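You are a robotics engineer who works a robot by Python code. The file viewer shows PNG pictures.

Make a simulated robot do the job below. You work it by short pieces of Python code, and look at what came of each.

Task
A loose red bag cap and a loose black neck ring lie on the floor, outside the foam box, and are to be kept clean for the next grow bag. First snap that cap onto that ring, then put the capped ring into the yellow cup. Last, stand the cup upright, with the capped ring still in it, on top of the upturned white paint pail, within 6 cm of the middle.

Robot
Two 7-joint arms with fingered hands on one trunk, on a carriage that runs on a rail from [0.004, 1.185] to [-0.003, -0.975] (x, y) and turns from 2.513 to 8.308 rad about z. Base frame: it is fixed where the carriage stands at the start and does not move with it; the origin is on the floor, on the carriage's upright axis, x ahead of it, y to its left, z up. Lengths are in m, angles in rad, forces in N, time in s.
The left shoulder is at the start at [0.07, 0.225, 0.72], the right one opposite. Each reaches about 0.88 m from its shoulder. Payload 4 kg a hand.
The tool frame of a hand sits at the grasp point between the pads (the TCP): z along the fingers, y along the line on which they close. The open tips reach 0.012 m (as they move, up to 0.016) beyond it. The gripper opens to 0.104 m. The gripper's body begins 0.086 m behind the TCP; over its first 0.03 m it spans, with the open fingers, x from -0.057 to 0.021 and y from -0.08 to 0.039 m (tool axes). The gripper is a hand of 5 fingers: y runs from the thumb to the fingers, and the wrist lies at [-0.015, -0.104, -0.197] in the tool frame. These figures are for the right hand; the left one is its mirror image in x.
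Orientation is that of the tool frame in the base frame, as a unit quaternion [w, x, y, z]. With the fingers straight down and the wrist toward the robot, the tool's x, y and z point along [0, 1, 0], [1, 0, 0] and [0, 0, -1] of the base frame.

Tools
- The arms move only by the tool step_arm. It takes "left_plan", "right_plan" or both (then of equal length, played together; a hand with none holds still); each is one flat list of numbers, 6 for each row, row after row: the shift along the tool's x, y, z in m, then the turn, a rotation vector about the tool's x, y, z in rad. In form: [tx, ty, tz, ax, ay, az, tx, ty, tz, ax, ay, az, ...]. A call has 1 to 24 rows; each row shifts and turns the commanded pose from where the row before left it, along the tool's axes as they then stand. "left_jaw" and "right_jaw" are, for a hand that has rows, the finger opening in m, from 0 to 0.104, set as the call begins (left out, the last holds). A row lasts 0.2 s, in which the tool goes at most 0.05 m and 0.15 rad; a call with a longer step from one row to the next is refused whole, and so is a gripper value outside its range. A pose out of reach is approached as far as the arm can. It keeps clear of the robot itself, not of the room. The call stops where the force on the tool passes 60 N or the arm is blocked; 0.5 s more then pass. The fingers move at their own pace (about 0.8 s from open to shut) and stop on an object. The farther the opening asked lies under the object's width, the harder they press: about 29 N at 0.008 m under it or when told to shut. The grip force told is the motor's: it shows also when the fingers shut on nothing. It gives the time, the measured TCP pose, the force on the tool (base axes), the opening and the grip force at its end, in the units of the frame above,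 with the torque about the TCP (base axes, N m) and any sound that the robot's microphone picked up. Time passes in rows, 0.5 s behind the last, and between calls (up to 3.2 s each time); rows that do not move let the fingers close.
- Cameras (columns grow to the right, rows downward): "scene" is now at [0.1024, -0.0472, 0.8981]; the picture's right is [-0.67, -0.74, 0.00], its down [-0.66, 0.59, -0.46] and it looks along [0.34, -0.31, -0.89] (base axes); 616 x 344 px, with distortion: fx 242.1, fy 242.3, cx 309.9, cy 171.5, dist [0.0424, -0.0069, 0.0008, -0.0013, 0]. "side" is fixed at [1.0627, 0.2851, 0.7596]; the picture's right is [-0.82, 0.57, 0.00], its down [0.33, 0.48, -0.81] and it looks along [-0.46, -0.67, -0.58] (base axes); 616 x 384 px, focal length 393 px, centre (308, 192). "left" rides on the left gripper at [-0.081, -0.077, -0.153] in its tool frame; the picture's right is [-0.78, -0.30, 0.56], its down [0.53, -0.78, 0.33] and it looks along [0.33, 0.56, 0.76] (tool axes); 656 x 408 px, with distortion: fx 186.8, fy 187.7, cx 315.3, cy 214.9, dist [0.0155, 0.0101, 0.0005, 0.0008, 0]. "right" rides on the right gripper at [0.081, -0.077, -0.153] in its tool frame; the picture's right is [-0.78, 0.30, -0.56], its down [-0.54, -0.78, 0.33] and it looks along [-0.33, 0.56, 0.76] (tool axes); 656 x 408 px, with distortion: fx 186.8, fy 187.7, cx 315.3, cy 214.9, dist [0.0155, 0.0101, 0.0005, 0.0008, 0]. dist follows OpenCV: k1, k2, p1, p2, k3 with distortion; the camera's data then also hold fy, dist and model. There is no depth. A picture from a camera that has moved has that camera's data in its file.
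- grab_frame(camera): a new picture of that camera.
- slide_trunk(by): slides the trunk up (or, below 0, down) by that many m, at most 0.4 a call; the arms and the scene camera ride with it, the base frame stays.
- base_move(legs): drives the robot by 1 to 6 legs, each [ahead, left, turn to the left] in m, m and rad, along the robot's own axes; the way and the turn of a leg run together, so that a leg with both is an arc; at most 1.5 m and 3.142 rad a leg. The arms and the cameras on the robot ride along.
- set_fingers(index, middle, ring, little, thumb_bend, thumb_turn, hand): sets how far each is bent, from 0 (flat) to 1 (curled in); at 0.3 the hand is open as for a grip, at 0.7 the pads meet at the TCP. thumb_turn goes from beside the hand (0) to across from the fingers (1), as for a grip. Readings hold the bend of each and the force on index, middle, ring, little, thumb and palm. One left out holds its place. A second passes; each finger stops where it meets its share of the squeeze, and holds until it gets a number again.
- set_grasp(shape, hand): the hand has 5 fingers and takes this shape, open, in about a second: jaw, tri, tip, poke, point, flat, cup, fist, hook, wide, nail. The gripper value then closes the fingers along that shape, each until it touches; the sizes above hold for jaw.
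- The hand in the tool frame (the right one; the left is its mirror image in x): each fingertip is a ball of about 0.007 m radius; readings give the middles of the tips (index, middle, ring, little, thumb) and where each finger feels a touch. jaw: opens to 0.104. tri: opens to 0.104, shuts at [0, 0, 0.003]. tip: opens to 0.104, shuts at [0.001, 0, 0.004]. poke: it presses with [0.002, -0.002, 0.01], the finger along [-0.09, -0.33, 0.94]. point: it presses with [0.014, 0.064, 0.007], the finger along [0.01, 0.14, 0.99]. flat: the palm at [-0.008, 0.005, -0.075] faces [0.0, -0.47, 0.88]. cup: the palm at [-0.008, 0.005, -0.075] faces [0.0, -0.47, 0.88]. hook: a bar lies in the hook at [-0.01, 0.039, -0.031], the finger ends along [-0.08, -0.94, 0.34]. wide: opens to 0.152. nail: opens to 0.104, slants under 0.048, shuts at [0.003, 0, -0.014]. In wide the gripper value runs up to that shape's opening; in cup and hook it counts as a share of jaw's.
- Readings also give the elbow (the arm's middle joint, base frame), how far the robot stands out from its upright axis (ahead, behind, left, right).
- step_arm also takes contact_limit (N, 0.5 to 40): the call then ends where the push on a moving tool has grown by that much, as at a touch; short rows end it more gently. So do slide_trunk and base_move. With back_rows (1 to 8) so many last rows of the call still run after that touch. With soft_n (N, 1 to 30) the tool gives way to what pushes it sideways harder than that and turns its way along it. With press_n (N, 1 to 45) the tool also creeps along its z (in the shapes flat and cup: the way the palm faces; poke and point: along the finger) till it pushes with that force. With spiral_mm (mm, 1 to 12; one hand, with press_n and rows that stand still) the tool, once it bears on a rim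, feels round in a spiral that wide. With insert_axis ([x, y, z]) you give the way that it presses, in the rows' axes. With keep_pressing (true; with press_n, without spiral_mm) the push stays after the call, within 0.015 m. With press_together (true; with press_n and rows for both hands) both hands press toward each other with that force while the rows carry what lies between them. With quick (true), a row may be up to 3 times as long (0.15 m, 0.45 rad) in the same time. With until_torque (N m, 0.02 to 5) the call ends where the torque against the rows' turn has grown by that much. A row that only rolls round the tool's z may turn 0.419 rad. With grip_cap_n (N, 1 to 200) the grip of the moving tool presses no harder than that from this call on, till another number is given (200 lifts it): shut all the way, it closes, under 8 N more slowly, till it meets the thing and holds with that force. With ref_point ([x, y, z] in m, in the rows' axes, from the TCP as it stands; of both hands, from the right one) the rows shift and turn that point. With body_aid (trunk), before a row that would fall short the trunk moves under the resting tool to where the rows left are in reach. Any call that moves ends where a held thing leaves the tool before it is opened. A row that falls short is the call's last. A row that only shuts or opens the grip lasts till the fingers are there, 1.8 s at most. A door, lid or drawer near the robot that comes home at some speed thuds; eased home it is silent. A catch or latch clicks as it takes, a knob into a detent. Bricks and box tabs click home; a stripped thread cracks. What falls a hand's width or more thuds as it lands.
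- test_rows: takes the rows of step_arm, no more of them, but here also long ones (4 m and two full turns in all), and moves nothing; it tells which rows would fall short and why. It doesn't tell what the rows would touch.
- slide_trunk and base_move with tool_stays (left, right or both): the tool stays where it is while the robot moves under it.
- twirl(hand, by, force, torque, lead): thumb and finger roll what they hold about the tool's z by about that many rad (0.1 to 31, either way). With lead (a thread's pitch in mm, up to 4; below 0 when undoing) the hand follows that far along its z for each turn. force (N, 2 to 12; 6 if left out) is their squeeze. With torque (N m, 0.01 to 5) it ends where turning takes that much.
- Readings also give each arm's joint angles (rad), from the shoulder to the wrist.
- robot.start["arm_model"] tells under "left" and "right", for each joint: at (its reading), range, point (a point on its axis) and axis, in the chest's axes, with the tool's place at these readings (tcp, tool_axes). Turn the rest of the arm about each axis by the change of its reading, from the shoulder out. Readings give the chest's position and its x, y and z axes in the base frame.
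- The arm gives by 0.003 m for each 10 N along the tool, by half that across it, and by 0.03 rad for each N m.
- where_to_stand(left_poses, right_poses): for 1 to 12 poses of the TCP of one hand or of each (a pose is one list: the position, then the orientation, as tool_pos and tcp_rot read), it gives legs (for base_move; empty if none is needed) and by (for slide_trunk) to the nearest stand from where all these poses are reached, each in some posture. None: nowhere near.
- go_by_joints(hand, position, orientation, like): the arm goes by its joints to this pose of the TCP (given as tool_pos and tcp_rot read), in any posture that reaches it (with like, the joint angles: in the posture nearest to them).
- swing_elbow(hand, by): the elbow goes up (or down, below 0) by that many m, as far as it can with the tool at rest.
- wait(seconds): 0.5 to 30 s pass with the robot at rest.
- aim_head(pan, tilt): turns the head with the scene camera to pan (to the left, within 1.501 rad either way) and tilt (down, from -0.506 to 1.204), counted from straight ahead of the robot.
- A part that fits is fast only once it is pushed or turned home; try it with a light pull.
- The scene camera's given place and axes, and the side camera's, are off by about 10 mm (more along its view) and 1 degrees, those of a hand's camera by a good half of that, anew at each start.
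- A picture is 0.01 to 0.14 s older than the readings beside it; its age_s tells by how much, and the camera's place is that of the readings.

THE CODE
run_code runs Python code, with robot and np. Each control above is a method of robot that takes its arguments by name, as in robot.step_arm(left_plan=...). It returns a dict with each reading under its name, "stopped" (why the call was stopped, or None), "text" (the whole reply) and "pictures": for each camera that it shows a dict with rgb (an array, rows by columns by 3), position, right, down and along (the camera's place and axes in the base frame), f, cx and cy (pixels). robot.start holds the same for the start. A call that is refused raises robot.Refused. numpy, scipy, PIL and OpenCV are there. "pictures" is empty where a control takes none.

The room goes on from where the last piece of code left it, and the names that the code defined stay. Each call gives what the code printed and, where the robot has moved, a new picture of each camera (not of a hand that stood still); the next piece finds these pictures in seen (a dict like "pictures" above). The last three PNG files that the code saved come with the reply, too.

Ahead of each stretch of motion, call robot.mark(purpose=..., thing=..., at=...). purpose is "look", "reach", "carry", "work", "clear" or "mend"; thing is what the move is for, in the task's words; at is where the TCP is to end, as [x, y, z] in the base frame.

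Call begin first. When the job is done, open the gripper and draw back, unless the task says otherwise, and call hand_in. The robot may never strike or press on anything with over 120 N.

Request:
begin()

```text
The code runs in /workdir/runs/start0.
clock: 0.0
left_tool_pos: [0.4513, -0.0184, 0.4626]
left_tcp_rot: [-0.001, 0.707, 0.707, 0.0]
left_contact_force: [-0.7, 0.7, 0.1]
left_ft_torque: [-0.02, 0.0, 0.0]
left_gripper_width: 0.1036
left_grasp_force: 0.3
left_shape: jaw
left_bend: [0.3, 0.3, 0.3, 0.3, 0.3, 0.97]
left_finger forces: [0.0, 0.1, 0.0, 0.0, 0.0, 0.0]
left_fingertips: [[-0.0064, 0.0588, 0.0029], [0.0108, 0.0588, 0.003], [0.0282, 0.0602, 0.0], [0.043, 0.0575, -0.019], [0.0004, -0.0585, 0.0018]]
left_joint angles: [0.436, -0.108, -0.747, 2.1, -0.243, -2.007, 0.621]
left_elbow: [0.2265, 0.1757, 0.4205]
right_tool_pos: [0.4433, -0.4363, 0.3982]
right_tcp_rot: [0.0, 0.707, 0.707, 0.0]
right_contact_force: [-0.2, 0.2, -0.5]
right_ft_torque: [0.04, 0.0, -0.01]
right_gripper_width: 0.1038
right_grasp_force: 0.0
right_shape: jaw
right_bend: [0.3, 0.3, 0.3, 0.3, 0.3, 0.97]
right_finger forces: [0.0, 0.0, 0.0, 0.0, 0.0, 0.0]
right_fingertips: [[0.006, 0.0579, 0.003], [-0.011, 0.0592, 0.0043], [-0.0278, 0.0594, 0.0004], [-0.0433, 0.0577, -0.0187], [-0.0008, -0.0597, 0.0017]]
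right_joint angles: [-0.447, 1.169, 0.305, 2.065, 0.93, -0.99, 0.408]
right_elbow: [0.0297, -0.5396, 0.5962]
trunk travel left (down, up): [-0.215, 0.725]
robot x, y, heading: [0.0021, 0.0044, -0.0]
stands out: [0.527, 0.228, 1.405, 1.196]
chest position: [-0.0003, -0.0003, 0.7195]
chest axes: [[1.0, 0.0, 0.0], [0.0, 1.0, 0.0], [0.0, 0.0, 1.0]]
head pan, tilt: [-0.733, 1.093]
at 0 s; pictures: scene, right, left, side
```

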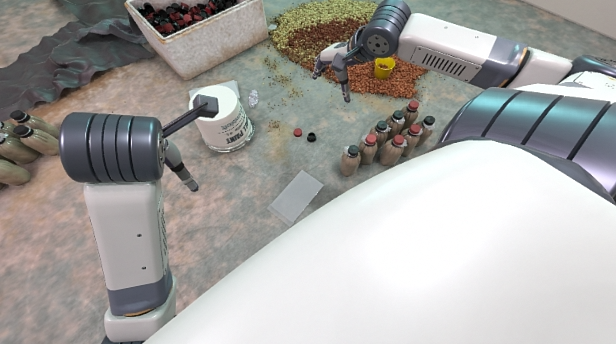

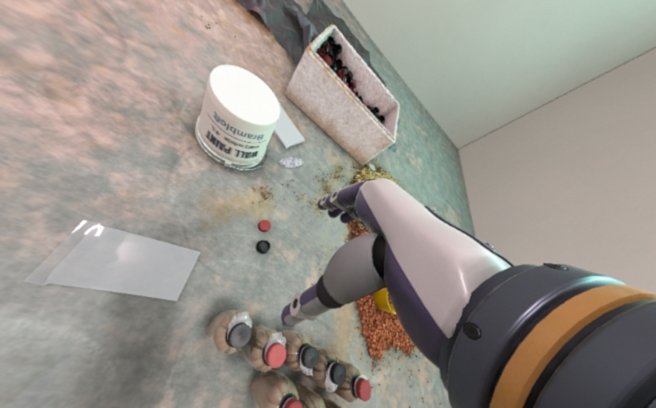

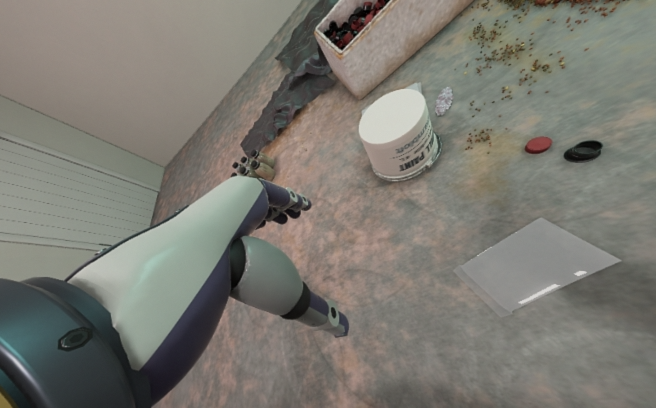

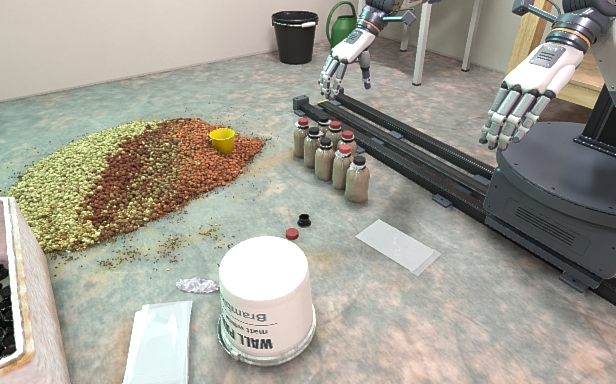

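```python
import numpy as np, cv2
from PIL import Image
S=robot.start
print(S.keys())
for k,v in S['pictures'].items():
    print(k,{a:(b if a!='rgb' else b.shape) for a,b in v.items()})
print(S['arm_model'])
def crop(p,x0,y0,x1,y1,s,name):
    im=Image.fromarray(p['rgb'][y0:y1,x0:x1]).resize(((x1-x0)*s,(y1-y0)*s),Image.BICUBIC); im.save(name)
P=S['pictures']
crop(P['side'],190,100,390,260,5,'a.png')
crop(P['scene'],260,40,440,190,6,'b.png')
crop(P['right'],220,190,320,270,9,'c.png')
```

```text
dict_keys(['stopped', 'text', 'clock', 'left_tool_pos', 'left_tcp_rot', 'left_contact_force', 'left_ft_torque', 'left_gripper_width', 'left_grasp_force', 'left_shape', 'left_bend', 'left_finger forces', 'left_fingertips', 'left_joint angles', 'left_elbow', 'right_tool_pos', 'right_tcp_rot', 'right_contact_force', 'right_ft_torque', 'right_gripper_width', 'right_grasp_force', 'right_shape', 'right_bend', 'right_finger forces', 'right_fingertips', 'right_joint angles', 'right_elbow', 'trunk travel left (down, up)', 'robot x, y, heading', 'stands out', 'chest position', 'chest axes', 'head pan, tilt', 'pictures', 'arm_model'])
scene {'position': array([ 0.1024, -0.0472,  0.8981]), 'right': array([-0.669 , -0.7433,  0.    ]), 'down': array([-0.6602,  0.5941, -0.4596]), 'along': array([ 0.3416, -0.3074, -0.8881]), 'f': 242.1, 'cx': 309.9, 'cy': 171.5, 'fy': 242.3, 'dist': array([ 0.0424, -0.0069,  0.0008, -0.0013,  0.    ]), 'model': 'radial', 'age_s': 0.022, 'rgb': (344, 616, 3)}
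right {'position': array([ 0.369 , -0.3549,  0.5524]), 'right': array([ 0.296 , -0.7768,  0.5559]), 'down': array([-0.777 , -0.5343, -0.3331]), 'along': array([ 0.5557, -0.3334, -0.7617]), 'f': 186.8, 'cx': 315.3, 'cy': 214.9, 'fy': 187.7, 'dist': array([0.0155, 0.0101, 0.0005, 0.0008, 0.    ]), 'model': 'radial', 'age_s': 0.023, 'rgb': (408, 656, 3)}
left {'position': array([ 0.3732, -0.0979,  0.6147]), 'right': array([-0.2954, -0.7766, -0.5564]), 'down': array([-0.7781,  0.5336, -0.3315]), 'along': array([ 0.5543,  0.335 , -0.7619]), 'f': 186.8, 'cx': 315.3, 'cy': 214.9, 'fy': 187.7, 'dist': array([0.0155, 0.0101, 0.0005, 0.0008, 0.    ]), 'model': 'radial', 'age_s': 0.02, 'rgb': (408, 656, 3)}
side {'position': array([1.0627, 0.2851, 0.7596]), 'right': array([-0.8213,  0.5705,  0.    ]), 'down': array([ 0.3318,  0.4777, -0.8135]), 'along': array([-0.4641, -0.6681, -0.5816]), 'f': 392.8, 'cx': 308.0, 'cy': 192.0, 'age_s': 0.015, 'rgb': (384, 616, 3)}
{'left': {'at': [0.43703, -0.10856, -0.74648, 2.10015, -0.24347, -2.00626, 0.62151], 'range': [[-1.15192, 2.96706], [-0.40143, 2.56563], [-2.56563, 2.56563], [0.03491, 2.51327], [-2.86234, 2.86234], [-2.00713, 2.00713], [-3.00197, 3.00197]], 'point': [[0.07, 0.155, 0.0], [0.07, 0.225, 0.0], [0.1129, 0.2139, -0.0919], [0.2257, 0.1747, -0.2987], [0.2737, 0.1119, -0.2305], [0.3465, -0.003, -0.0607], [0.3796, -0.003, -0.1046]], 'axis': [[0.0, -1.0, 0.0], [0.906, 0.0, 0.4232], [-0.4207, 0.1084, 0.9007], [-0.6489, -0.7298, -0.2153], [-0.3348, 0.5279, -0.7805], [-0.465, -0.813, -0.3504], [-0.6018, 0.0, 0.7986]], 'slides': [False, False, False, False, False, False, False], 'tcp': [0.451, -0.018, -0.2579], 'tool_axes': [[0.0001, 1.0, 0.0], [1.0, -0.0001, 0.0], [0.0, 0.0, -1.0]]}, 'right': {'at': [-0.44715, 1.1685, 0.30473, 2.06472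, 0.92974, -0.98995, 0.40893], 'range': [[-1.15192, 2.96706], [-0.40143, 2.56563], [-2.56563, 2.56563], [0.03491, 2.51327], [-2.86234, 2.86234], [-2.00713, 2.00713], [-3.00197, 3.00197]], 'point': [[0.07, -0.155, 0.0], [0.07, -0.225, 0.0], [0.0527, -0.3189, -0.036], [0.032, -0.5402, -0.1233], [0.1349, -0.5234, -0.1287], [0.34, -0.451, -0.1236], [0.3731, -0.451, -0.1675]], 'axis': [[0.0, -1.0, 0.0], [-0.9017, 0.0, 0.4324], [-0.1693, -0.9202, -0.353], [0.1091, -0.3735, 0.9212], [0.9427, 0.3328, 0.0233], [0.3179, -0.9173, 0.2396], [0.6019, 0.0, -0.7986]], 'slides': [False, False, False, False, False, False, False], 'tcp': [0.4445, -0.4361, -0.3209], 'tool_axes': [[-0.0004, 1.0, -0.0004], [1.0, 0.0004, 0.0001], [0.0001, -0.0004, -1.0]]}}
at 0 s; pictures: a.png, b.png, c.png
```

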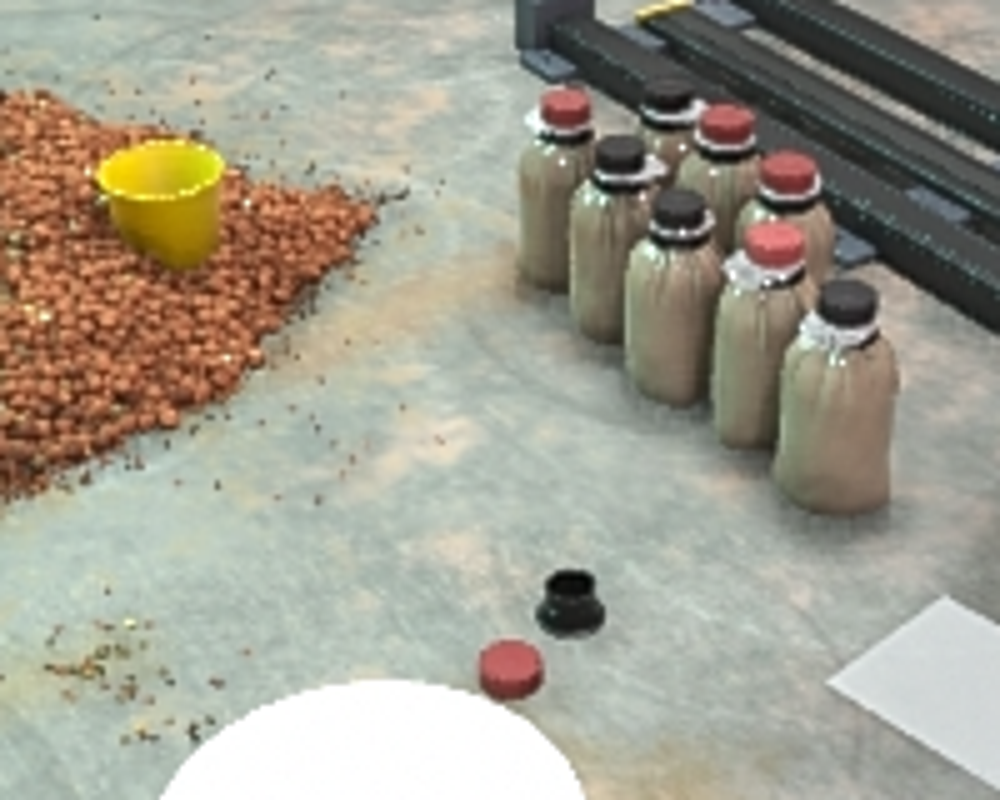

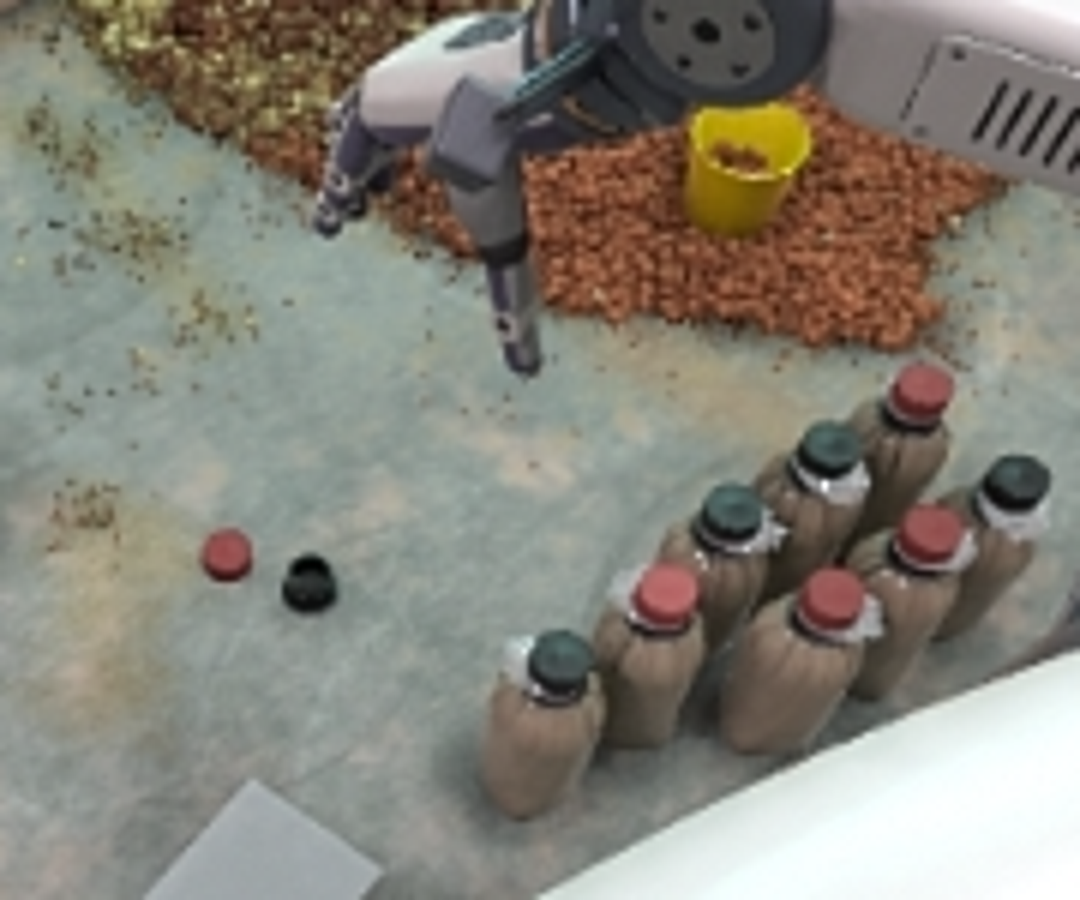

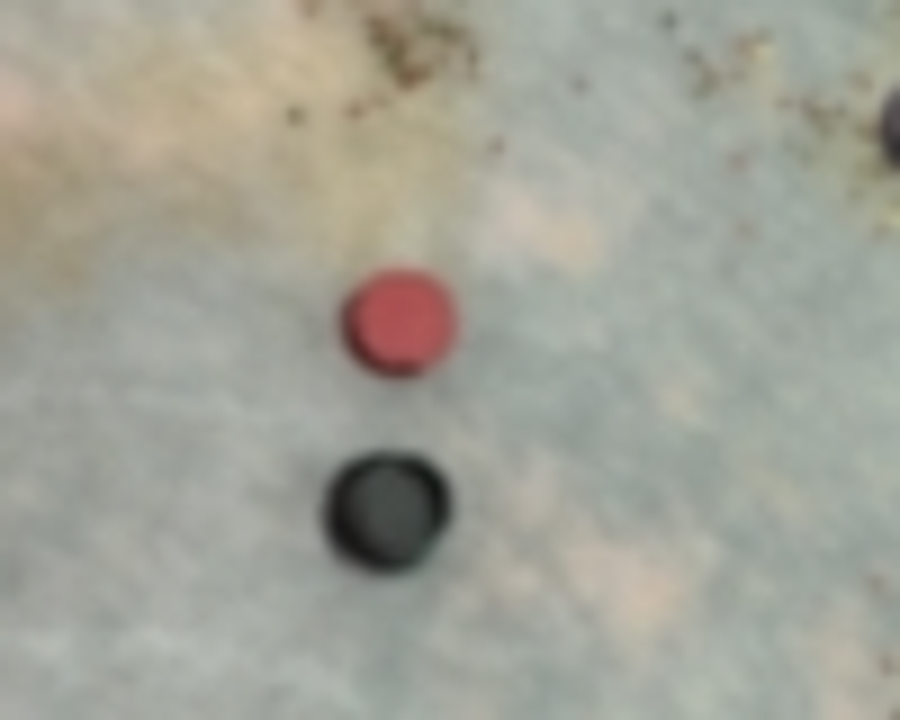

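```python
from scipy.spatial.transform import Rotation as Rot
def Kof(p): return np.array([[p['f'],0,p['cx']],[0,p.get('fy',p['f']),p['cy']],[0,0,1.]])
def Dof(p): return np.array(p.get('dist',np.zeros(5)),float)
def Rof(p):
    R=np.array([p['right'],p['down'],p['along']]).T
    u,s,vt=np.linalg.svd(R); return u@vt
def ray(p,u,v):
    n=cv2.undistortPointsIter(np.array([[[u,v]]],float),Kof(p),Dof(p),None,None,(3,100,1e-10))[0,0]
    d=Rof(p)@np.array([n[0],n[1],1]); return np.array(p['position']),d/np.linalg.norm(d)
def onz(p,u,v,z):
    o,d=ray(p,u,v); return o+d*(z-o[2])/d[2]
def proj(p,X):
    X=np.atleast_2d(X).astype(float); Y=(X-p['position'])@Rof(p)
    return cv2.projectPoints(Y,np.zeros(3),np.zeros(3),Kof(p),Dof(p))[0][:,0]
def tri(obs):
    A=np.zeros((3,3));b=np.zeros(3);rs=[]
    for p,u,v in obs:
        o,d=ray(p,u,v);M=np.eye(3)-np.outer(d,d);A+=M;b+=M@o;rs.append((o,M))
    X=np.linalg.solve(A,b); return X,[round(float(np.linalg.norm(M@(X-o))),4) for o,M in rs]
np.set_printoptions(precision=4,suppress=True)
cap=[(P['side'],190+511/5-.5,100+662/5-.5),(P['scene'],260+227/6-.5,40+551/6-.5),(P['right'],220+405/9-.5,190+317/9-.5),(P['left'],538.5,144)]
print(tri(cap))
for o in cap: print(onz(*o,0.015))
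ring=[(P['side'],190+570/5-.5,100+582/5-.5),(P['scene'],260+311/6-.5,40+572/6-.5),(P['right'],220+395/9-.5,190+505/9-.5),(P['left'],588,147)]
print(tri(ring))
for o in ring: print(onz(*o,0.03))
cup=[(P['side'],190+161/5-.5,100+169/5-.5),(P['scene'],260+750/6-.5,40+138/6-.5)]
print(tri(cup))
pail=[(P['side'],264,268),(P['scene'],214,103),(P['right'],245,95),(P['left'],393,116)]
print(tri(pail))
crop(P['left'],500,110,630,190,8,'a.png')
crop(P['side'],200,115,250,165,16,'b.png')
crop(P['scene'],360,45,410,95,16,'c.png')
```

```text
(array([ 0.617 , -0.4421,  0.018 ]), [0.0065, 0.0101, 0.0019, 0.0116])
[ 0.6184 -0.436   0.015 ]
[ 0.6305 -0.4467  0.015 ]
[ 0.6201 -0.4416  0.015 ]
[ 0.6072 -0.4479  0.015 ]
(array([ 0.5557, -0.4686,  0.0302]), [0.0057, 0.0096, 0.0033, 0.0107])
[ 0.5604 -0.4612  0.03  ]
[ 0.5663 -0.4732  0.03  ]
[ 0.5556 -0.4653  0.03  ]
[ 0.5459 -0.473   0.03  ]
(array([ 0.5909, -0.9518,  0.1122]), [0.0098, 0.0098])
(array([ 0.8214, -0.2199,  0.1883]), [0.008, 0.0132, 0.0068, 0.0184])
at 0 s; pictures: a.png, b.png, c.png
```

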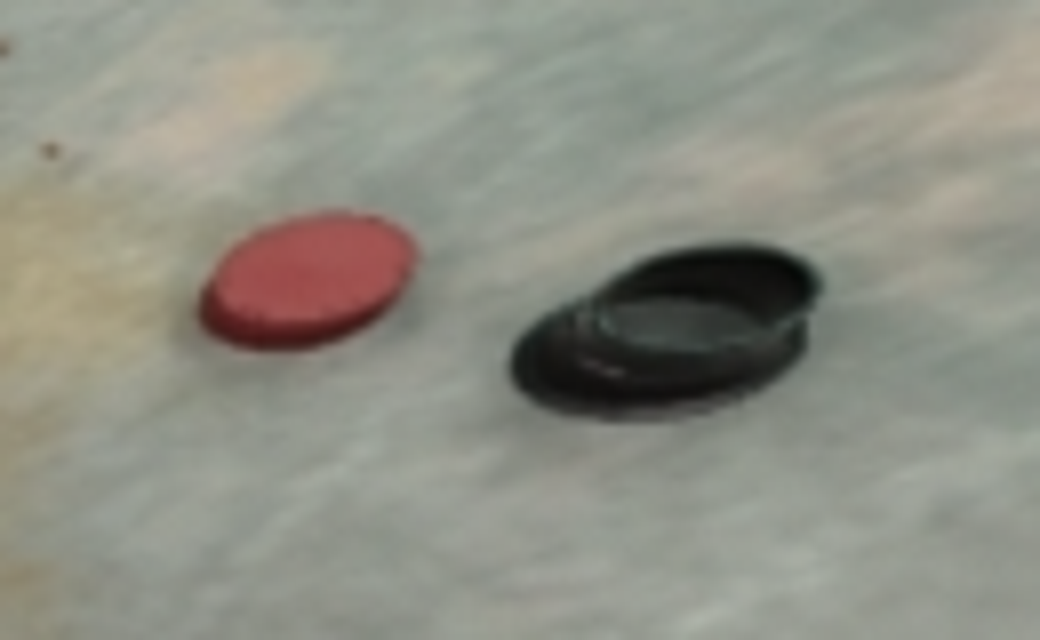

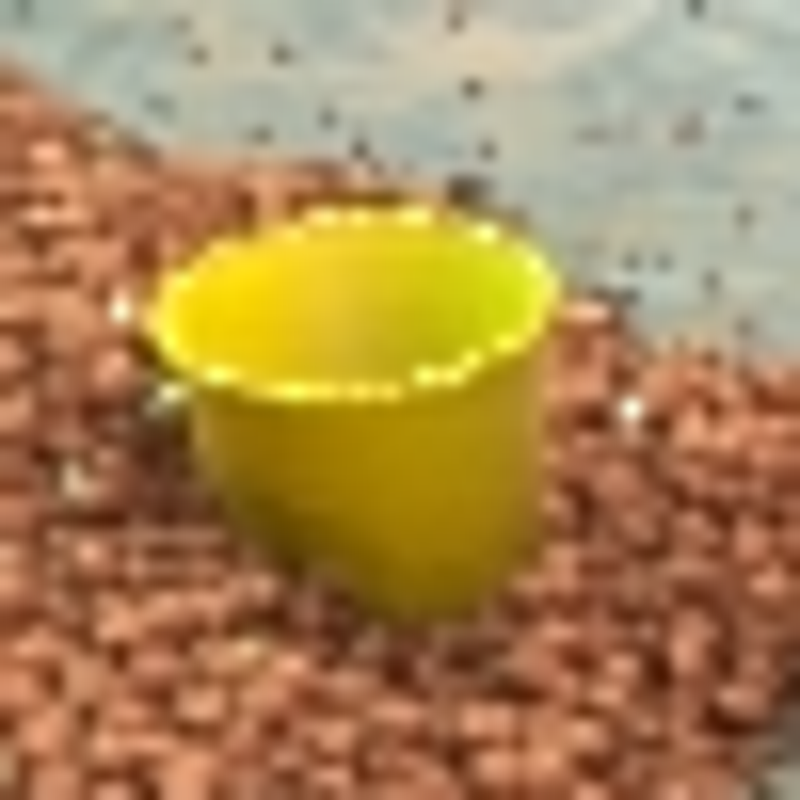

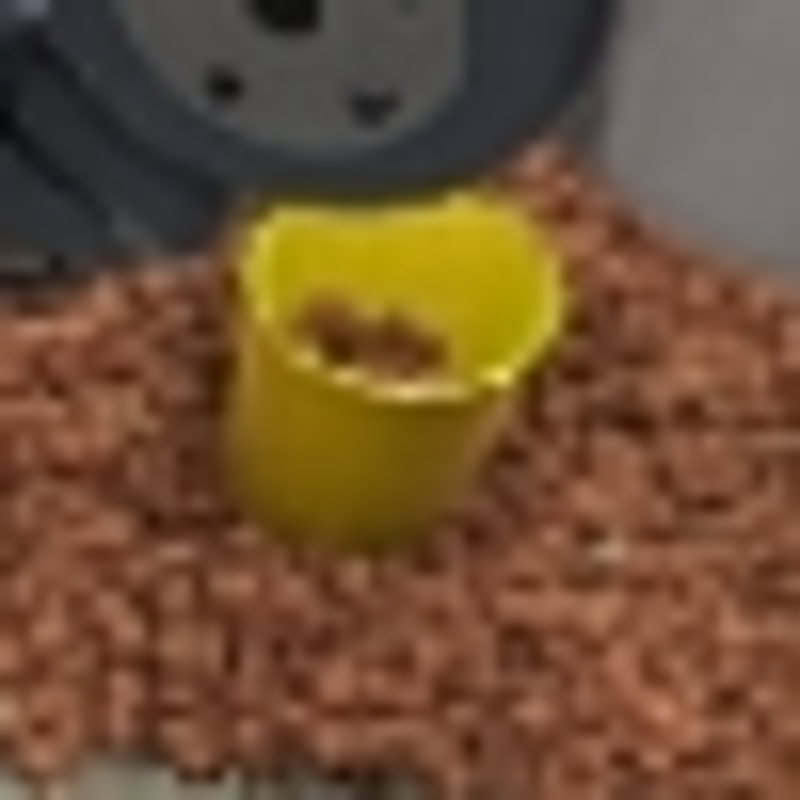

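```python
bags=[((848,298),(560,658)),((774,241),(667,590)),((679,207),(730,511)),((620,150),(829,445)),((566,103),(922,388)),((787,168),(832,595)),((727,120),(931,530)),((667,93),(1018,478))]
BAG=[]
for a,b in bags:
    X,e=tri([(P['side'],190+a[0]/5-.5,100+a[1]/5-.5),(P['scene'],260+b[0]/6-.5,40+b[1]/6-.5)]);BAG.append(X);print(X,e)
def Rdown(th):
    y=np.array([np.cos(th),np.sin(th),0]);z=np.array([0,0,-1.]);return np.array([np.cross(y,z),y,z]).T
def q_of(R):
    x,y,z,w=Rot.from_matrix(R).as_quat();return [w,x,y,z]
def R_of(q): return Rot.from_quat([q[1],q[2],q[3],q[0]]).as_matrix()
def pose(p,R): return [float(v) for v in list(p)+q_of(R)]
for th in (-0.5,0,0.5):
    r=robot.where_to_stand(right_poses=[pose([0.618,-0.442,0.012],Rdown(th)),pose([0.556,-0.467,0.03],Rdown(th))]);print(th,r['text'])
r=robot.where_to_stand(right_poses=[pose([0.59,-0.95,0.08],Rdown(-0.6)),pose([0.59,-0.95,0.2],Rdown(-0.6))]);print(r['text'])
r=robot.where_to_stand(right_poses=[pose([0.82,-0.22,0.27],Rdown(0.2)),pose([0.82,-0.22,0.34],Rdown(0.2))]);print(r['text'])
r=robot.where_to_stand(right_poses=[pose([0.618,-0.442,0.012],Rdown(-0.3)),pose([0.59,-0.95,0.08],Rdown(-0.6)),pose([0.82,-0.22,0.27],Rdown(0.2)),pose([0.82,-0.22,0.34],Rdown(0.2))]);print(r['text'])
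for k in P: Image.fromarray(P[k]['rgb']).resize((P[k]['rgb'].shape[1]*2,P[k]['rgb'].shape[0]*2),Image.BICUBIC).save(k+'.png') if k!='left' else None
```

```text
[ 0.35   -0.4768  0.1502] [0.0066, 0.0066]
[ 0.3397 -0.5616  0.1489] [0.0079, 0.0079]
[ 0.3553 -0.6415  0.1433] [0.008, 0.008]
[ 0.3449 -0.7245  0.1492] [0.0089, 0.0089]
[ 0.334  -0.8069  0.1501] [0.0089, 0.0089]
[ 0.2692 -0.6338  0.1497] [0.0074, 0.0074]
[ 0.2581 -0.7154  0.1515] [0.0087, 0.0087]
[ 0.2484 -0.8006  0.1386] [0.0101, 0.0101]
-0.5 legs: [[-0.0002, -0.0781, 0.0], [0.0, 0.0, 0.262]]
by: -0.2
0 legs: [[-0.0002, -0.0781, 0.0], [0.0, 0.0, 0.262]]
by: -0.2
0.5 legs: [[-0.0005, -0.1531, 0.0], [0.0, 0.0, 0.262]]
by: -0.2
legs: [[-0.0014, -0.4531, 0.0]]
by: -0.2
legs: [[-0.0002, -0.0781, 0.0], [0.0, 0.0, 1.047]]
by: -0.1
legs: [[-0.0012, -0.3781, 0.0], [0.0, 0.0, 1.047]]
by: -0.2
at 0 s; pictures: scene, side, scene.png, right.png, side.png
```

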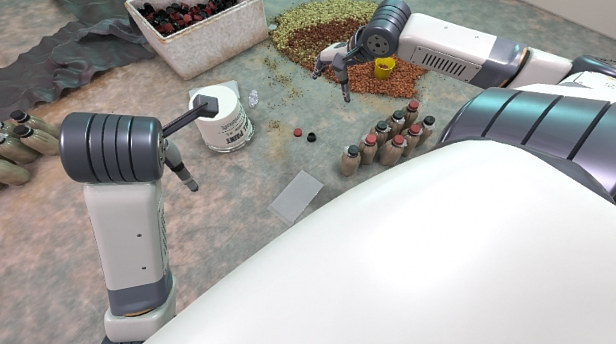

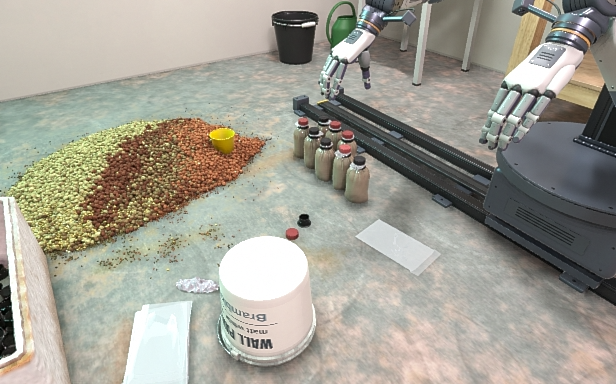

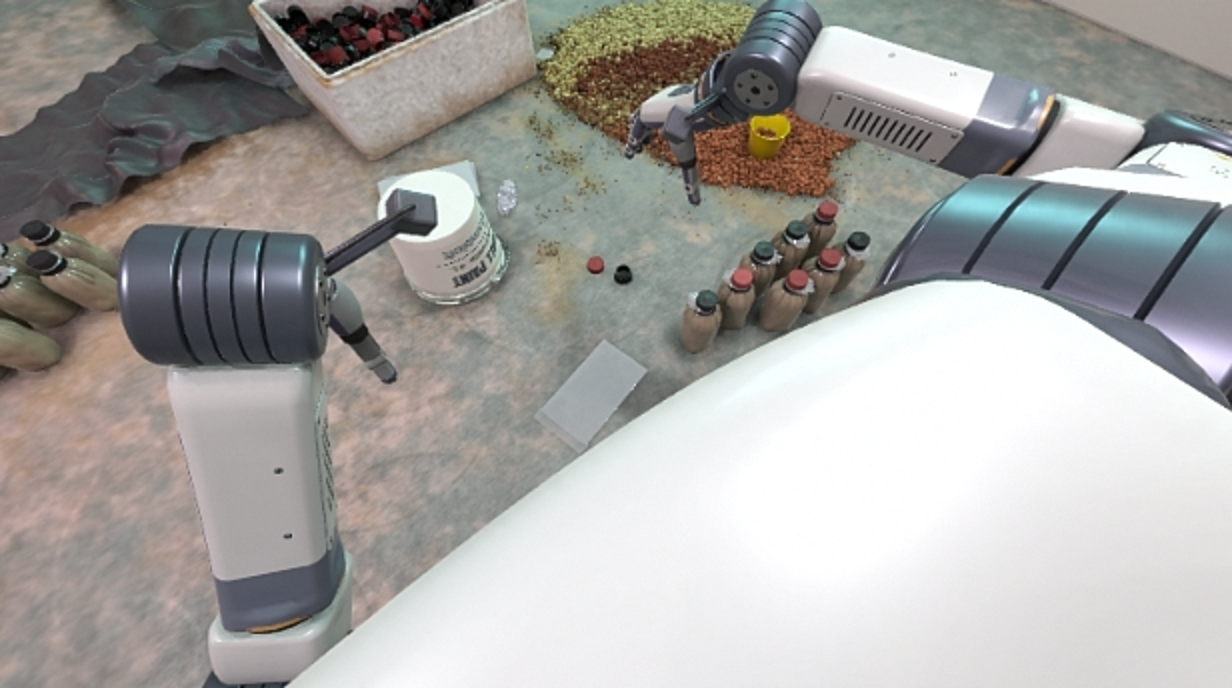

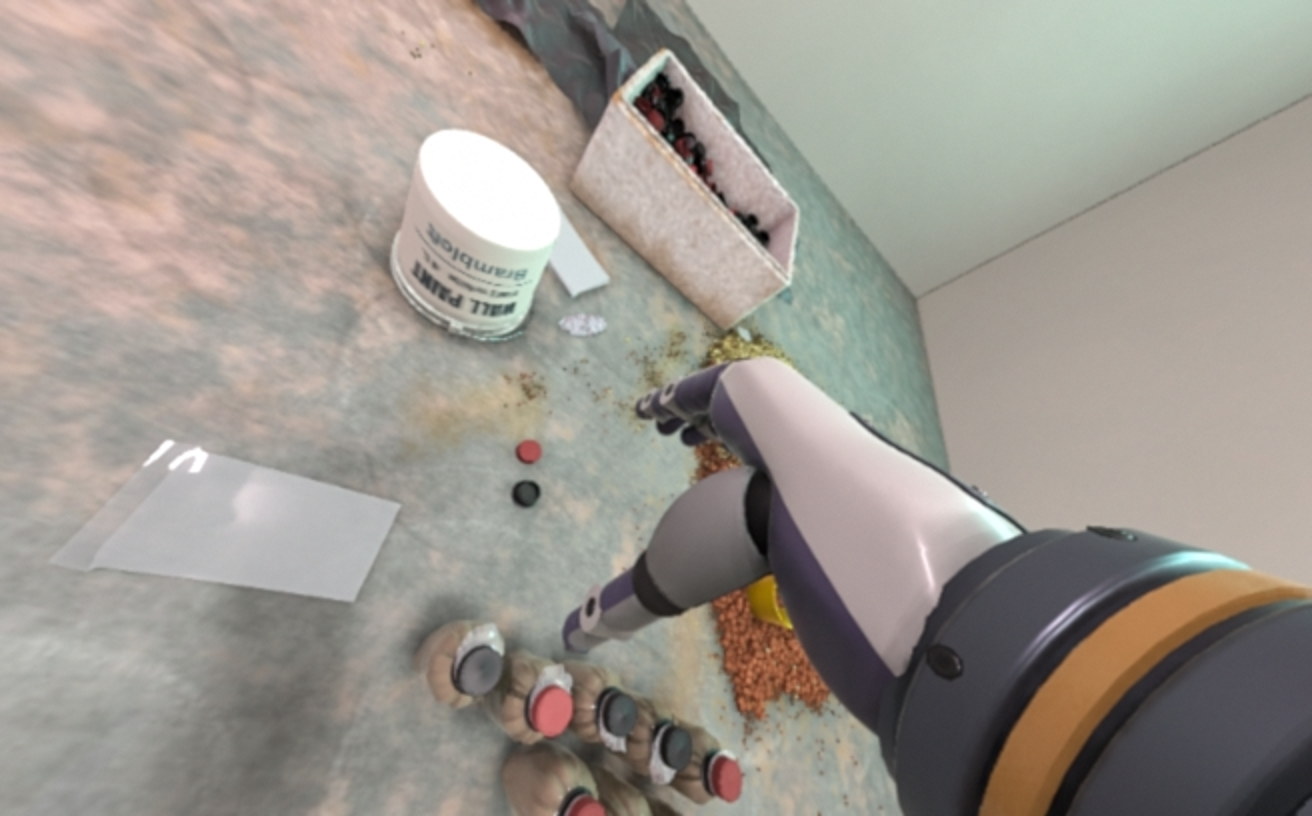

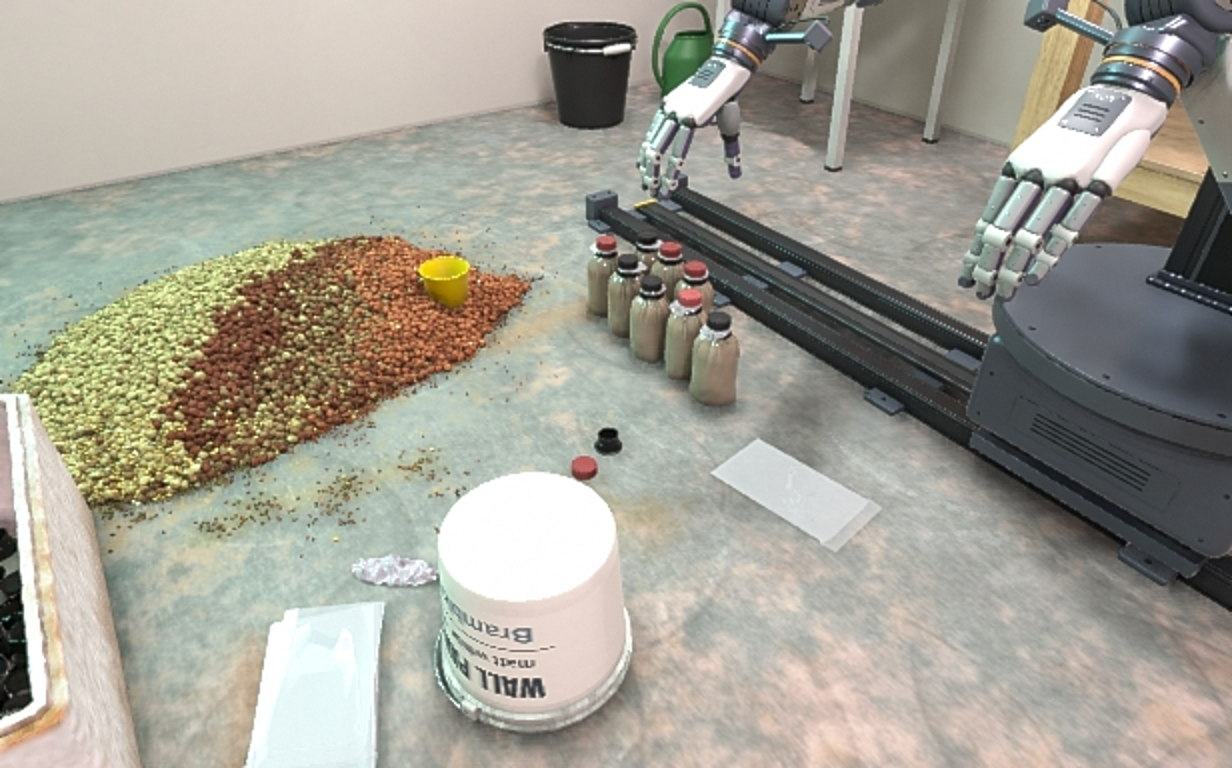

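```python
p=P['side']
def onx(p,u,v,x):
    o,d=ray(p,u,v); return o+d*(x-o[0])/d[0]
for x in (0.18,0.2,0.22):
    print(x,[onx(p,u/2,v/2,x) for u,v in [(970,430),(990,340),(1200,560),(1225,530)]])
print('foot',onz(p,880/2,410/2,0),onz(p,1150/2,580/2,0))
for z in (0.18,0.2,0.22,0.24):
    pts=np.array([onz(p,u/2,v/2,z)[:2] for u,v in [(995,310),(1030,355),(1100,390),(1180,412),(1230,420),(1090,245),(1160,245)]])
    A=np.c_[2*pts,np.ones(len(pts))];s=np.linalg.lstsq(A,(pts**2).sum(1),rcond=None)[0];print(z,s[:2],np.sqrt(s[2]+s[0]**2+s[1]**2))
from scipy.optimize import least_squares
AM=S['arm_model']
def fk(side,q):
    m=AM[side];R=np.eye(3);t=np.zeros(3);pts=[]
    for i in range(7):
        a=np.array(m['axis'][i]);a=a/np.linalg.norm(a);pt=np.array(m['point'][i])
        pts.append(R@pt+t)
        Ri=Rot.from_rotvec(a*(q[i]-m['at'][i])).as_matrix()
        t=R@(pt-Ri@pt)+t;R=R@Ri
    return R@np.array(m['tcp'])+t,R@np.array(m['tool_axes']).T,np.array(pts)
def Rz(a): return Rot.from_rotvec([0,0,a]).as_matrix()
def ik(side,p,R,stand,q0):
    y,h,z=stand;c=np.array([0,y,z]);pl=Rz(h).T@(np.array(p)-c);Rl=Rz(h).T@R
    rg=np.array(AM[side]['range'])
    def f(q):
        a,b,_=fk(side,q);return np.r_[(a-pl)*100,Rot.from_matrix(Rl.T@b).as_rotvec()*30,(q-q0)*0.05]
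    s=least_squares(f,np.clip(q0,rg[:,0]+.01,rg[:,1]-.01),bounds=(rg[:,0],rg[:,1]))
    a,b,pts=fk(side,s.x);pts=pts@Rz(h).T+c
    return s.x,round(float(np.linalg.norm(a-pl)),4),pts[3],pts[5],round(float(np.linalg.norm(pts[5]-pts[1])),3)
q0=np.array(S['right_joint angles'])
for stand in [(-0.0,0,0.52),(-0.15,0.26,0.52),(-0.28,0.3,0.52),(-0.3,0.5,0.52),(-0.3,0.7,0.52)]:
    print(stand)
    for n,pp,th in [('cap',[0.618,-0.442,0.012],-0.4),('ring',[0.556,-0.467,0.03],-0.4),('cup',[0.59,-0.95,0.08],-0.7),('pail',[0.82,-0.22,0.27],0.3)]:
        print('  ',n,*ik('right',pp,Rdown(th),stand,q0))
```

```text
0.18 [array([ 0.18  , -0.1299,  0.0779]), array([ 0.18  , -0.1425,  0.218 ]), array([0.18  , 0.1642, 0.0856]), array([0.18  , 0.1687, 0.1371])]
0.2 [array([ 0.2   , -0.1205,  0.0933]), array([ 0.2   , -0.1328,  0.2303]), array([0.2   , 0.167 , 0.1008]), array([0.2   , 0.1713, 0.1512])]
0.22 [array([ 0.22  , -0.1111,  0.1088]), array([ 0.22  , -0.1232,  0.2426]), array([0.22  , 0.1697, 0.1161]), array([0.22  , 0.1739, 0.1653])]
foot [ 0.1526 -0.2898  0.    ] [0.153  0.1291 0.    ]
0.18 [-0.1501 -0.0578] 0.25413818289411305
0.2 [-0.1082 -0.0459] 0.2453687493919008
0.22 [-0.0664 -0.0341] 0.23659931588968844
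0.24 [-0.0245 -0.0223] 0.22782988238747603
(-0.0, 0, 0.52)
   cap [ 0.3817  0.5155 -0.1941  1.1496  0.2811 -0.8957  0.4553] 0.0 [ 0.1991 -0.3892  0.251 ] [ 0.5159 -0.4151  0.2093] 0.576
   ring [ 0.1662  0.647  -0.1224  1.4111  0.3644 -0.95    0.4993] 0.0 [ 0.1347 -0.428   0.2543] [ 0.4539 -0.4401  0.2273] 0.529
   cup [ 0.9227  0.9373 -0.4922  0.1211  1.1966 -0.4507 -0.3403] 0.1411 [ 0.2471 -0.4934  0.4079] [ 0.4139 -0.7462  0.3024] 0.661
   pail [ 1.3404  0.1058 -0.284   0.322   0.5178 -1.0373 -0.3634] 0.0 [ 0.4041 -0.2553  0.4613] [ 0.7246 -0.2651  0.4673] 0.658
(-0.15, 0.26, 0.52)
   cap [ 0.0716  0.5449 -0.1     1.5333  0.0821 -1.0928  0.8445] 0.0 [ 0.2097 -0.5076  0.2304] [ 0.5159 -0.4151  0.2093] 0.503
   ring [-0.1626  0.6171  0.0023  1.7699  0.1243 -1.1269  0.8838] 0.0 [ 0.1517 -0.5461  0.2432] [ 0.4539 -0.4401  0.2273] 0.449
   cup [ 0.612   1.0556  0.3535  0.1212  0.7417 -0.5847 -0.3687] 0.0346 [ 0.3069 -0.6109  0.3986] [ 0.4777 -0.857   0.2843] 0.661
   pail [ 1.0616  0.3088 -0.378   0.9349  0.4663 -1.266   0.0681] 0.0 [ 0.4342 -0.367   0.3772] [ 0.7246 -0.2651  0.4673] 0.607
(-0.28, 0.3, 0.52)
   cap [ 0.156   0.3735 -0.2406  1.5652 -0.1315 -1.2501  0.994 ] 0.0 [ 0.2342 -0.5682  0.2086] [ 0.5159 -0.4151  0.2093] 0.496
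   ring [-0.0439  0.4379 -0.1858  1.8259 -0.1163 -1.3206  1.0132] 0.0 [ 0.1807 -0.607   0.21  ] [ 0.4539 -0.4401  0.2273] 0.435
   cup [-0.1329  1.0667  0.2361  0.9278  0.8352 -0.7395  0.4654] 0.0 [ 0.2201 -0.7614  0.3587] [ 0.5005 -0.8941  0.2773] 0.608
   pail [ 1.1586  0.1115 -0.4223  0.7452  0.3157 -1.2027  0.21  ] 0.0 [ 0.4457 -0.4087  0.4009] [ 0.7246 -0.2651  0.4673] 0.629
(-0.3, 0.5, 0.52)
   cap [-0.0359  0.4918 -0.0951  1.6906 -0.0867 -1.2825  1.1181] 0.0 [ 0.2534 -0.599   0.2189] [ 0.5159 -0.4151  0.2093] 0.468
   ring [-0.2547  0.5118 -0.0174  1.9301 -0.0912 -1.3318  1.1439] 0.0 [ 0.2004 -0.6363  0.2279] [ 0.4539 -0.4401  0.2273] 0.409
   cup [-0.6543  0.973   0.7116  1.0266  0.8857 -0.7105  0.4898] 0.0 [ 0.2217 -0.7639  0.3675] [ 0.5005 -0.8941  0.2773] 0.595
   pail [ 1.0056  0.3702 -0.366   1.044   0.3542 -1.3331  0.3006] 0.0 [ 0.4706 -0.4318  0.3646] [ 0.7246 -0.2651  0.4673] 0.592
(-0.3, 0.7, 0.52)
   cap [-0.3106  0.5686  0.1389  1.7898 -0.0177 -1.253   1.2179] 0.0 [ 0.2657 -0.6128  0.2426] [ 0.5159 -0.4151  0.2093] 0.444
   ring [-0.5248  0.4883  0.2517  2.007  -0.0506 -1.2727  1.1985] 0.0 [ 0.2027 -0.6377  0.2525] [ 0.4539 -0.4401  0.2273] 0.389
   cup [-0.9057  0.8295  0.9824  0.9383  1.0447 -0.6479  0.3296] 0.0 [ 0.2417 -0.7331  0.3772] [ 0.5005 -0.8941  0.2773] 0.607
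   pail [ 0.8099  0.6639 -0.2485  1.2824  0.4604 -1.4031  0.3775] 0.0 [ 0.4912 -0.4493  0.3472] [ 0.7246 -0.2652  0.4673] 0.553
at 0 s; pictures: none, as the robot has not moved
```

```python
LOG=[]
def show(r,side='right'):
    global last
    last=r
    print('stopped:',r['stopped'])
    for k in ['_tool_pos','_tcp_rot','_contact_force','_ft_torque','_gripper_width','_grasp_force','_finger forces','_fingertips','_elbow','_joint angles']:
        print(side+k,r.get(side+k))
    print(r.get('robot x, y, heading'),r.get('chest position'))
    for l in r['text'].split('\n'):
        if not any(l.startswith(s) for s in ('left_','right_','clock','trunk travel','robot x','stands out','chest','head pan')): print('>>',l)
robot.mark(purpose='reach',thing='red bag cap',at=[0.618,-0.442,0.013])
r=robot.base_move(legs=[[0.0,-0.36,0.6]]);show(r)
print(r['left_elbow'],r['left_tool_pos'])
```

```text
stopped: None
right_tool_pos [0.6113, -0.4517, 0.3986]
right_tcp_rot [0.0, 0.468, 0.884, 0.0]
right_contact_force [0.5, -1.3, -0.4]
right_ft_torque [0.02, 0.0, 0.0]
right_gripper_width 0.1038
right_grasp_force 0.0
right_finger forces [0.0, 0.0, 0.1, 0.0, 0.1, 0.0]
right_fingertips [[0.006, 0.0579, 0.003], [-0.011, 0.0592, 0.0043], [-0.0278, 0.0594, 0.0004], [-0.0433, 0.0577, -0.0187], [-0.0008, -0.0597, 0.0017]]
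right_elbow [0.3264, -0.7664, 0.5962]
right_joint angles [-0.447, 1.169, 0.305, 2.065, 0.93, -0.99, 0.408]
[-0.0016, -0.3405, 0.599] [-0.0021, -0.3389, 0.7194]
>> cut short: leg 1
[0.0875, -0.0667, 0.423] [0.3826, -0.1011, 0.4622]
at 2 s; pictures: scene, right, left, side
```

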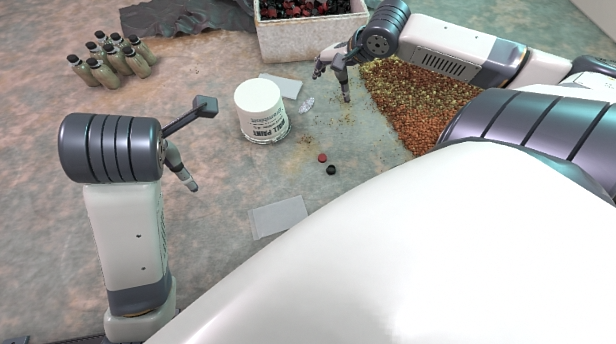

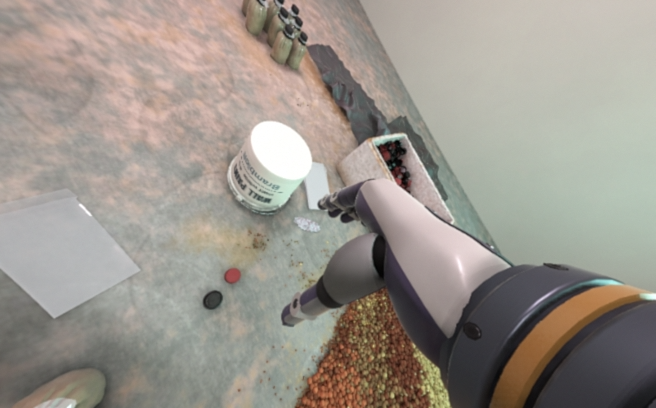

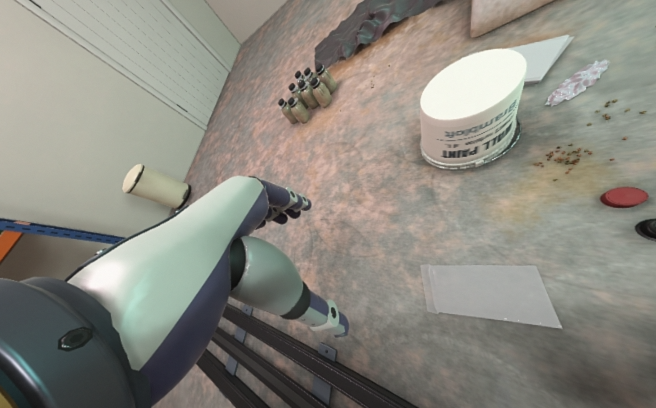

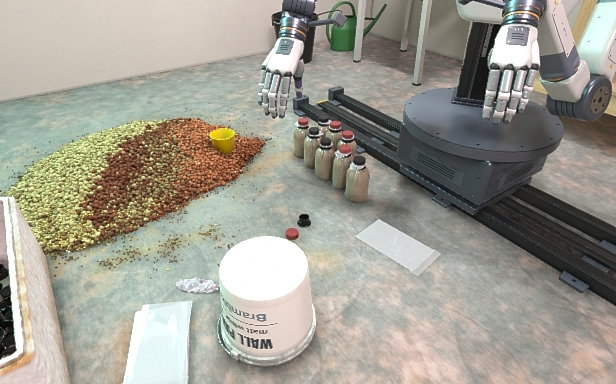

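```python
V=[dict(pics=P,r=S),dict(pics=dict(seen),r=last)]
r=robot.slide_trunk(by=-0.12);show(r)
print(r['left_elbow'],r['left_tool_pos'])
r=robot.set_grasp(shape='tri',hand='right');show(r)
```

```text
stopped: None
right_tool_pos [0.6112, -0.4506, 0.2799]
right_tcp_rot [0.0, 0.468, 0.884, 0.0]
right_contact_force [0.3, 0.2, 0.3]
right_ft_torque [0.0, -0.01, 0.04]
right_gripper_width 0.1038
right_grasp_force 0.2
right_finger forces [0.0, 0.1, 0.0, 0.1, 0.0, 0.1]
right_fingertips [[0.006, 0.0579, 0.003], [-0.011, 0.0592, 0.0043], [-0.0278, 0.0594, 0.0004], [-0.0433, 0.0577, -0.0187], [-0.0008, -0.0597, 0.0017]]
right_elbow [0.3286, -0.7707, 0.4788]
right_joint angles [-0.447, 1.168, 0.305, 2.065, 0.93, -0.991, 0.407]
[-0.0017, -0.341, 0.599] [-0.0017, -0.341, 0.5998]
[0.0845, -0.0669, 0.3048] [0.3817, -0.101, 0.3423]
stopped: None
right_tool_pos [0.6112, -0.4507, 0.2797]
right_tcp_rot [0.0, 0.468, 0.884, 0.0]
right_contact_force [-0.8, 0.3, 0.6]
right_ft_torque [0.01, -0.04, 0.0]
right_gripper_width 0.1022
right_grasp_force 0.1
right_finger forces [0.0, 0.0, 0.0, 0.0, 0.1, 0.0]
right_fingertips [[0.0087, 0.0575, 0.0029], [-0.0088, 0.0589, 0.0035], [-0.0252, -0.0065, -0.0521], [-0.036, -0.0098, -0.0555], [-0.0008, -0.0597, 0.0017]]
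right_elbow [0.3282, -0.7684, 0.4782]
right_joint angles [-0.447, 1.168, 0.305, 2.065, 0.93, -0.991, 0.408]
[-0.0017, -0.341, 0.599] [-0.0018, -0.341, 0.5998]
at 5 s; pictures: scene, right, left, side
```

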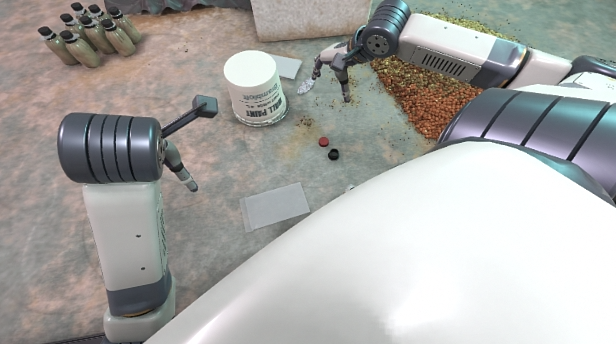

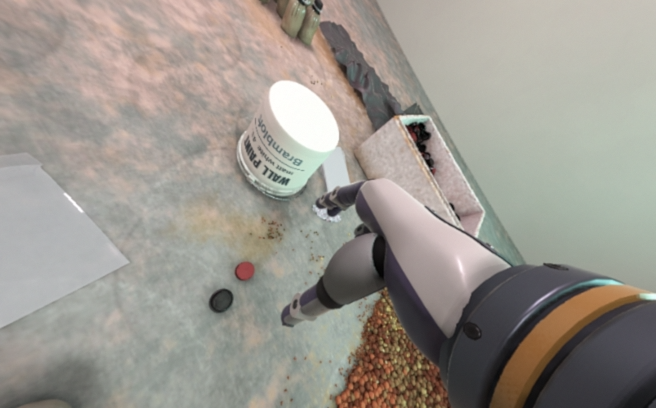

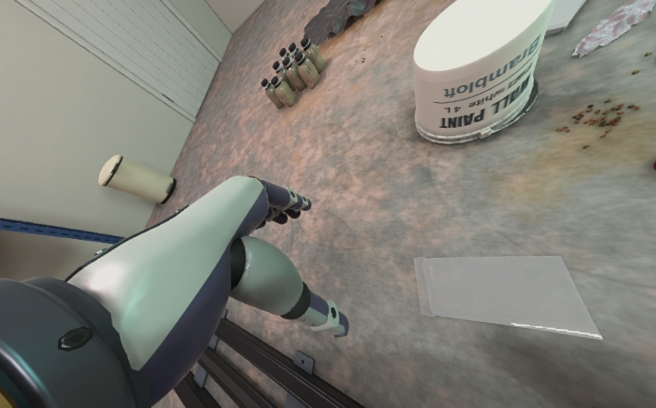

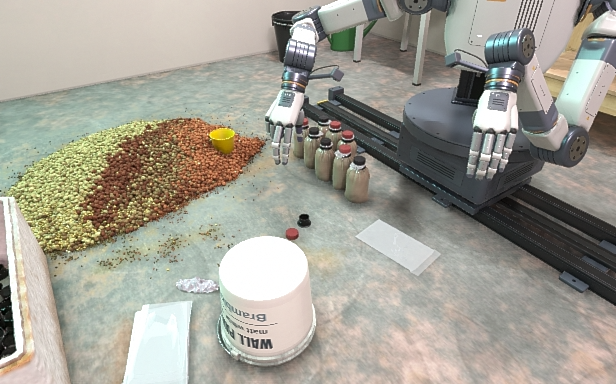

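```python
V.append(dict(pics=dict(seen),r=last))
def cur(r=None):
    r=r or last; return np.array(r['right_tool_pos'],float),R_of(r['right_tcp_rot'])
def rows_from(poses,p0,R0):
    out=[]
    for p,R in poses:
        out+=list(R0.T@(p-p0))+list(Rot.from_matrix(R0.T@R).as_rotvec());p0,R0=p,R
    return [float(v) for v in out]
def line(p0,R0,p1,R1,n=None,ease=True,v=0.04,w=0.13):
    p1=np.array(p1,float);rv=Rot.from_matrix(R0.T@R1).as_rotvec()
    if n is None: n=max(2,int(np.ceil(max(np.linalg.norm(p1-p0)/v,np.linalg.norm(rv)/w)*(1.3 if ease else 1))))
    t=np.arange(1,n+1)/n
    s=0.5*t+0.5*(3*t**2-2*t**3) if ease else t
    return [(p0+(p1-p0)*k,R0@Rot.from_rotvec(rv*k).as_matrix()) for k in s]
def plan(p1,R1,**k):
    p0,R0=cur();return rows_from(line(p0,R0,p1,R1,**k),p0,R0)
p=seen['right']
print(onz(p,245,270,0.014),onz(V[1]['pics']['right'],233,274.5,0.014))
TH=-0.5
pl=plan([0.619,-0.442,0.07],Rdown(TH))
print(len(pl)//6,robot.test_rows(right_plan=pl)['text'])
```

```text
[ 0.6195 -0.4442  0.014 ] [ 0.6187 -0.4427  0.014 ]
11 every row is in reach
right fingertips at the last pose, as now bent (base frame): [[0.674, -0.462, 0.067], [0.667, -0.478, 0.066], [0.601, -0.461, 0.122], [0.593, -0.469, 0.126], [0.567, -0.414, 0.068]]
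at 5 s; pictures: scene, side
```

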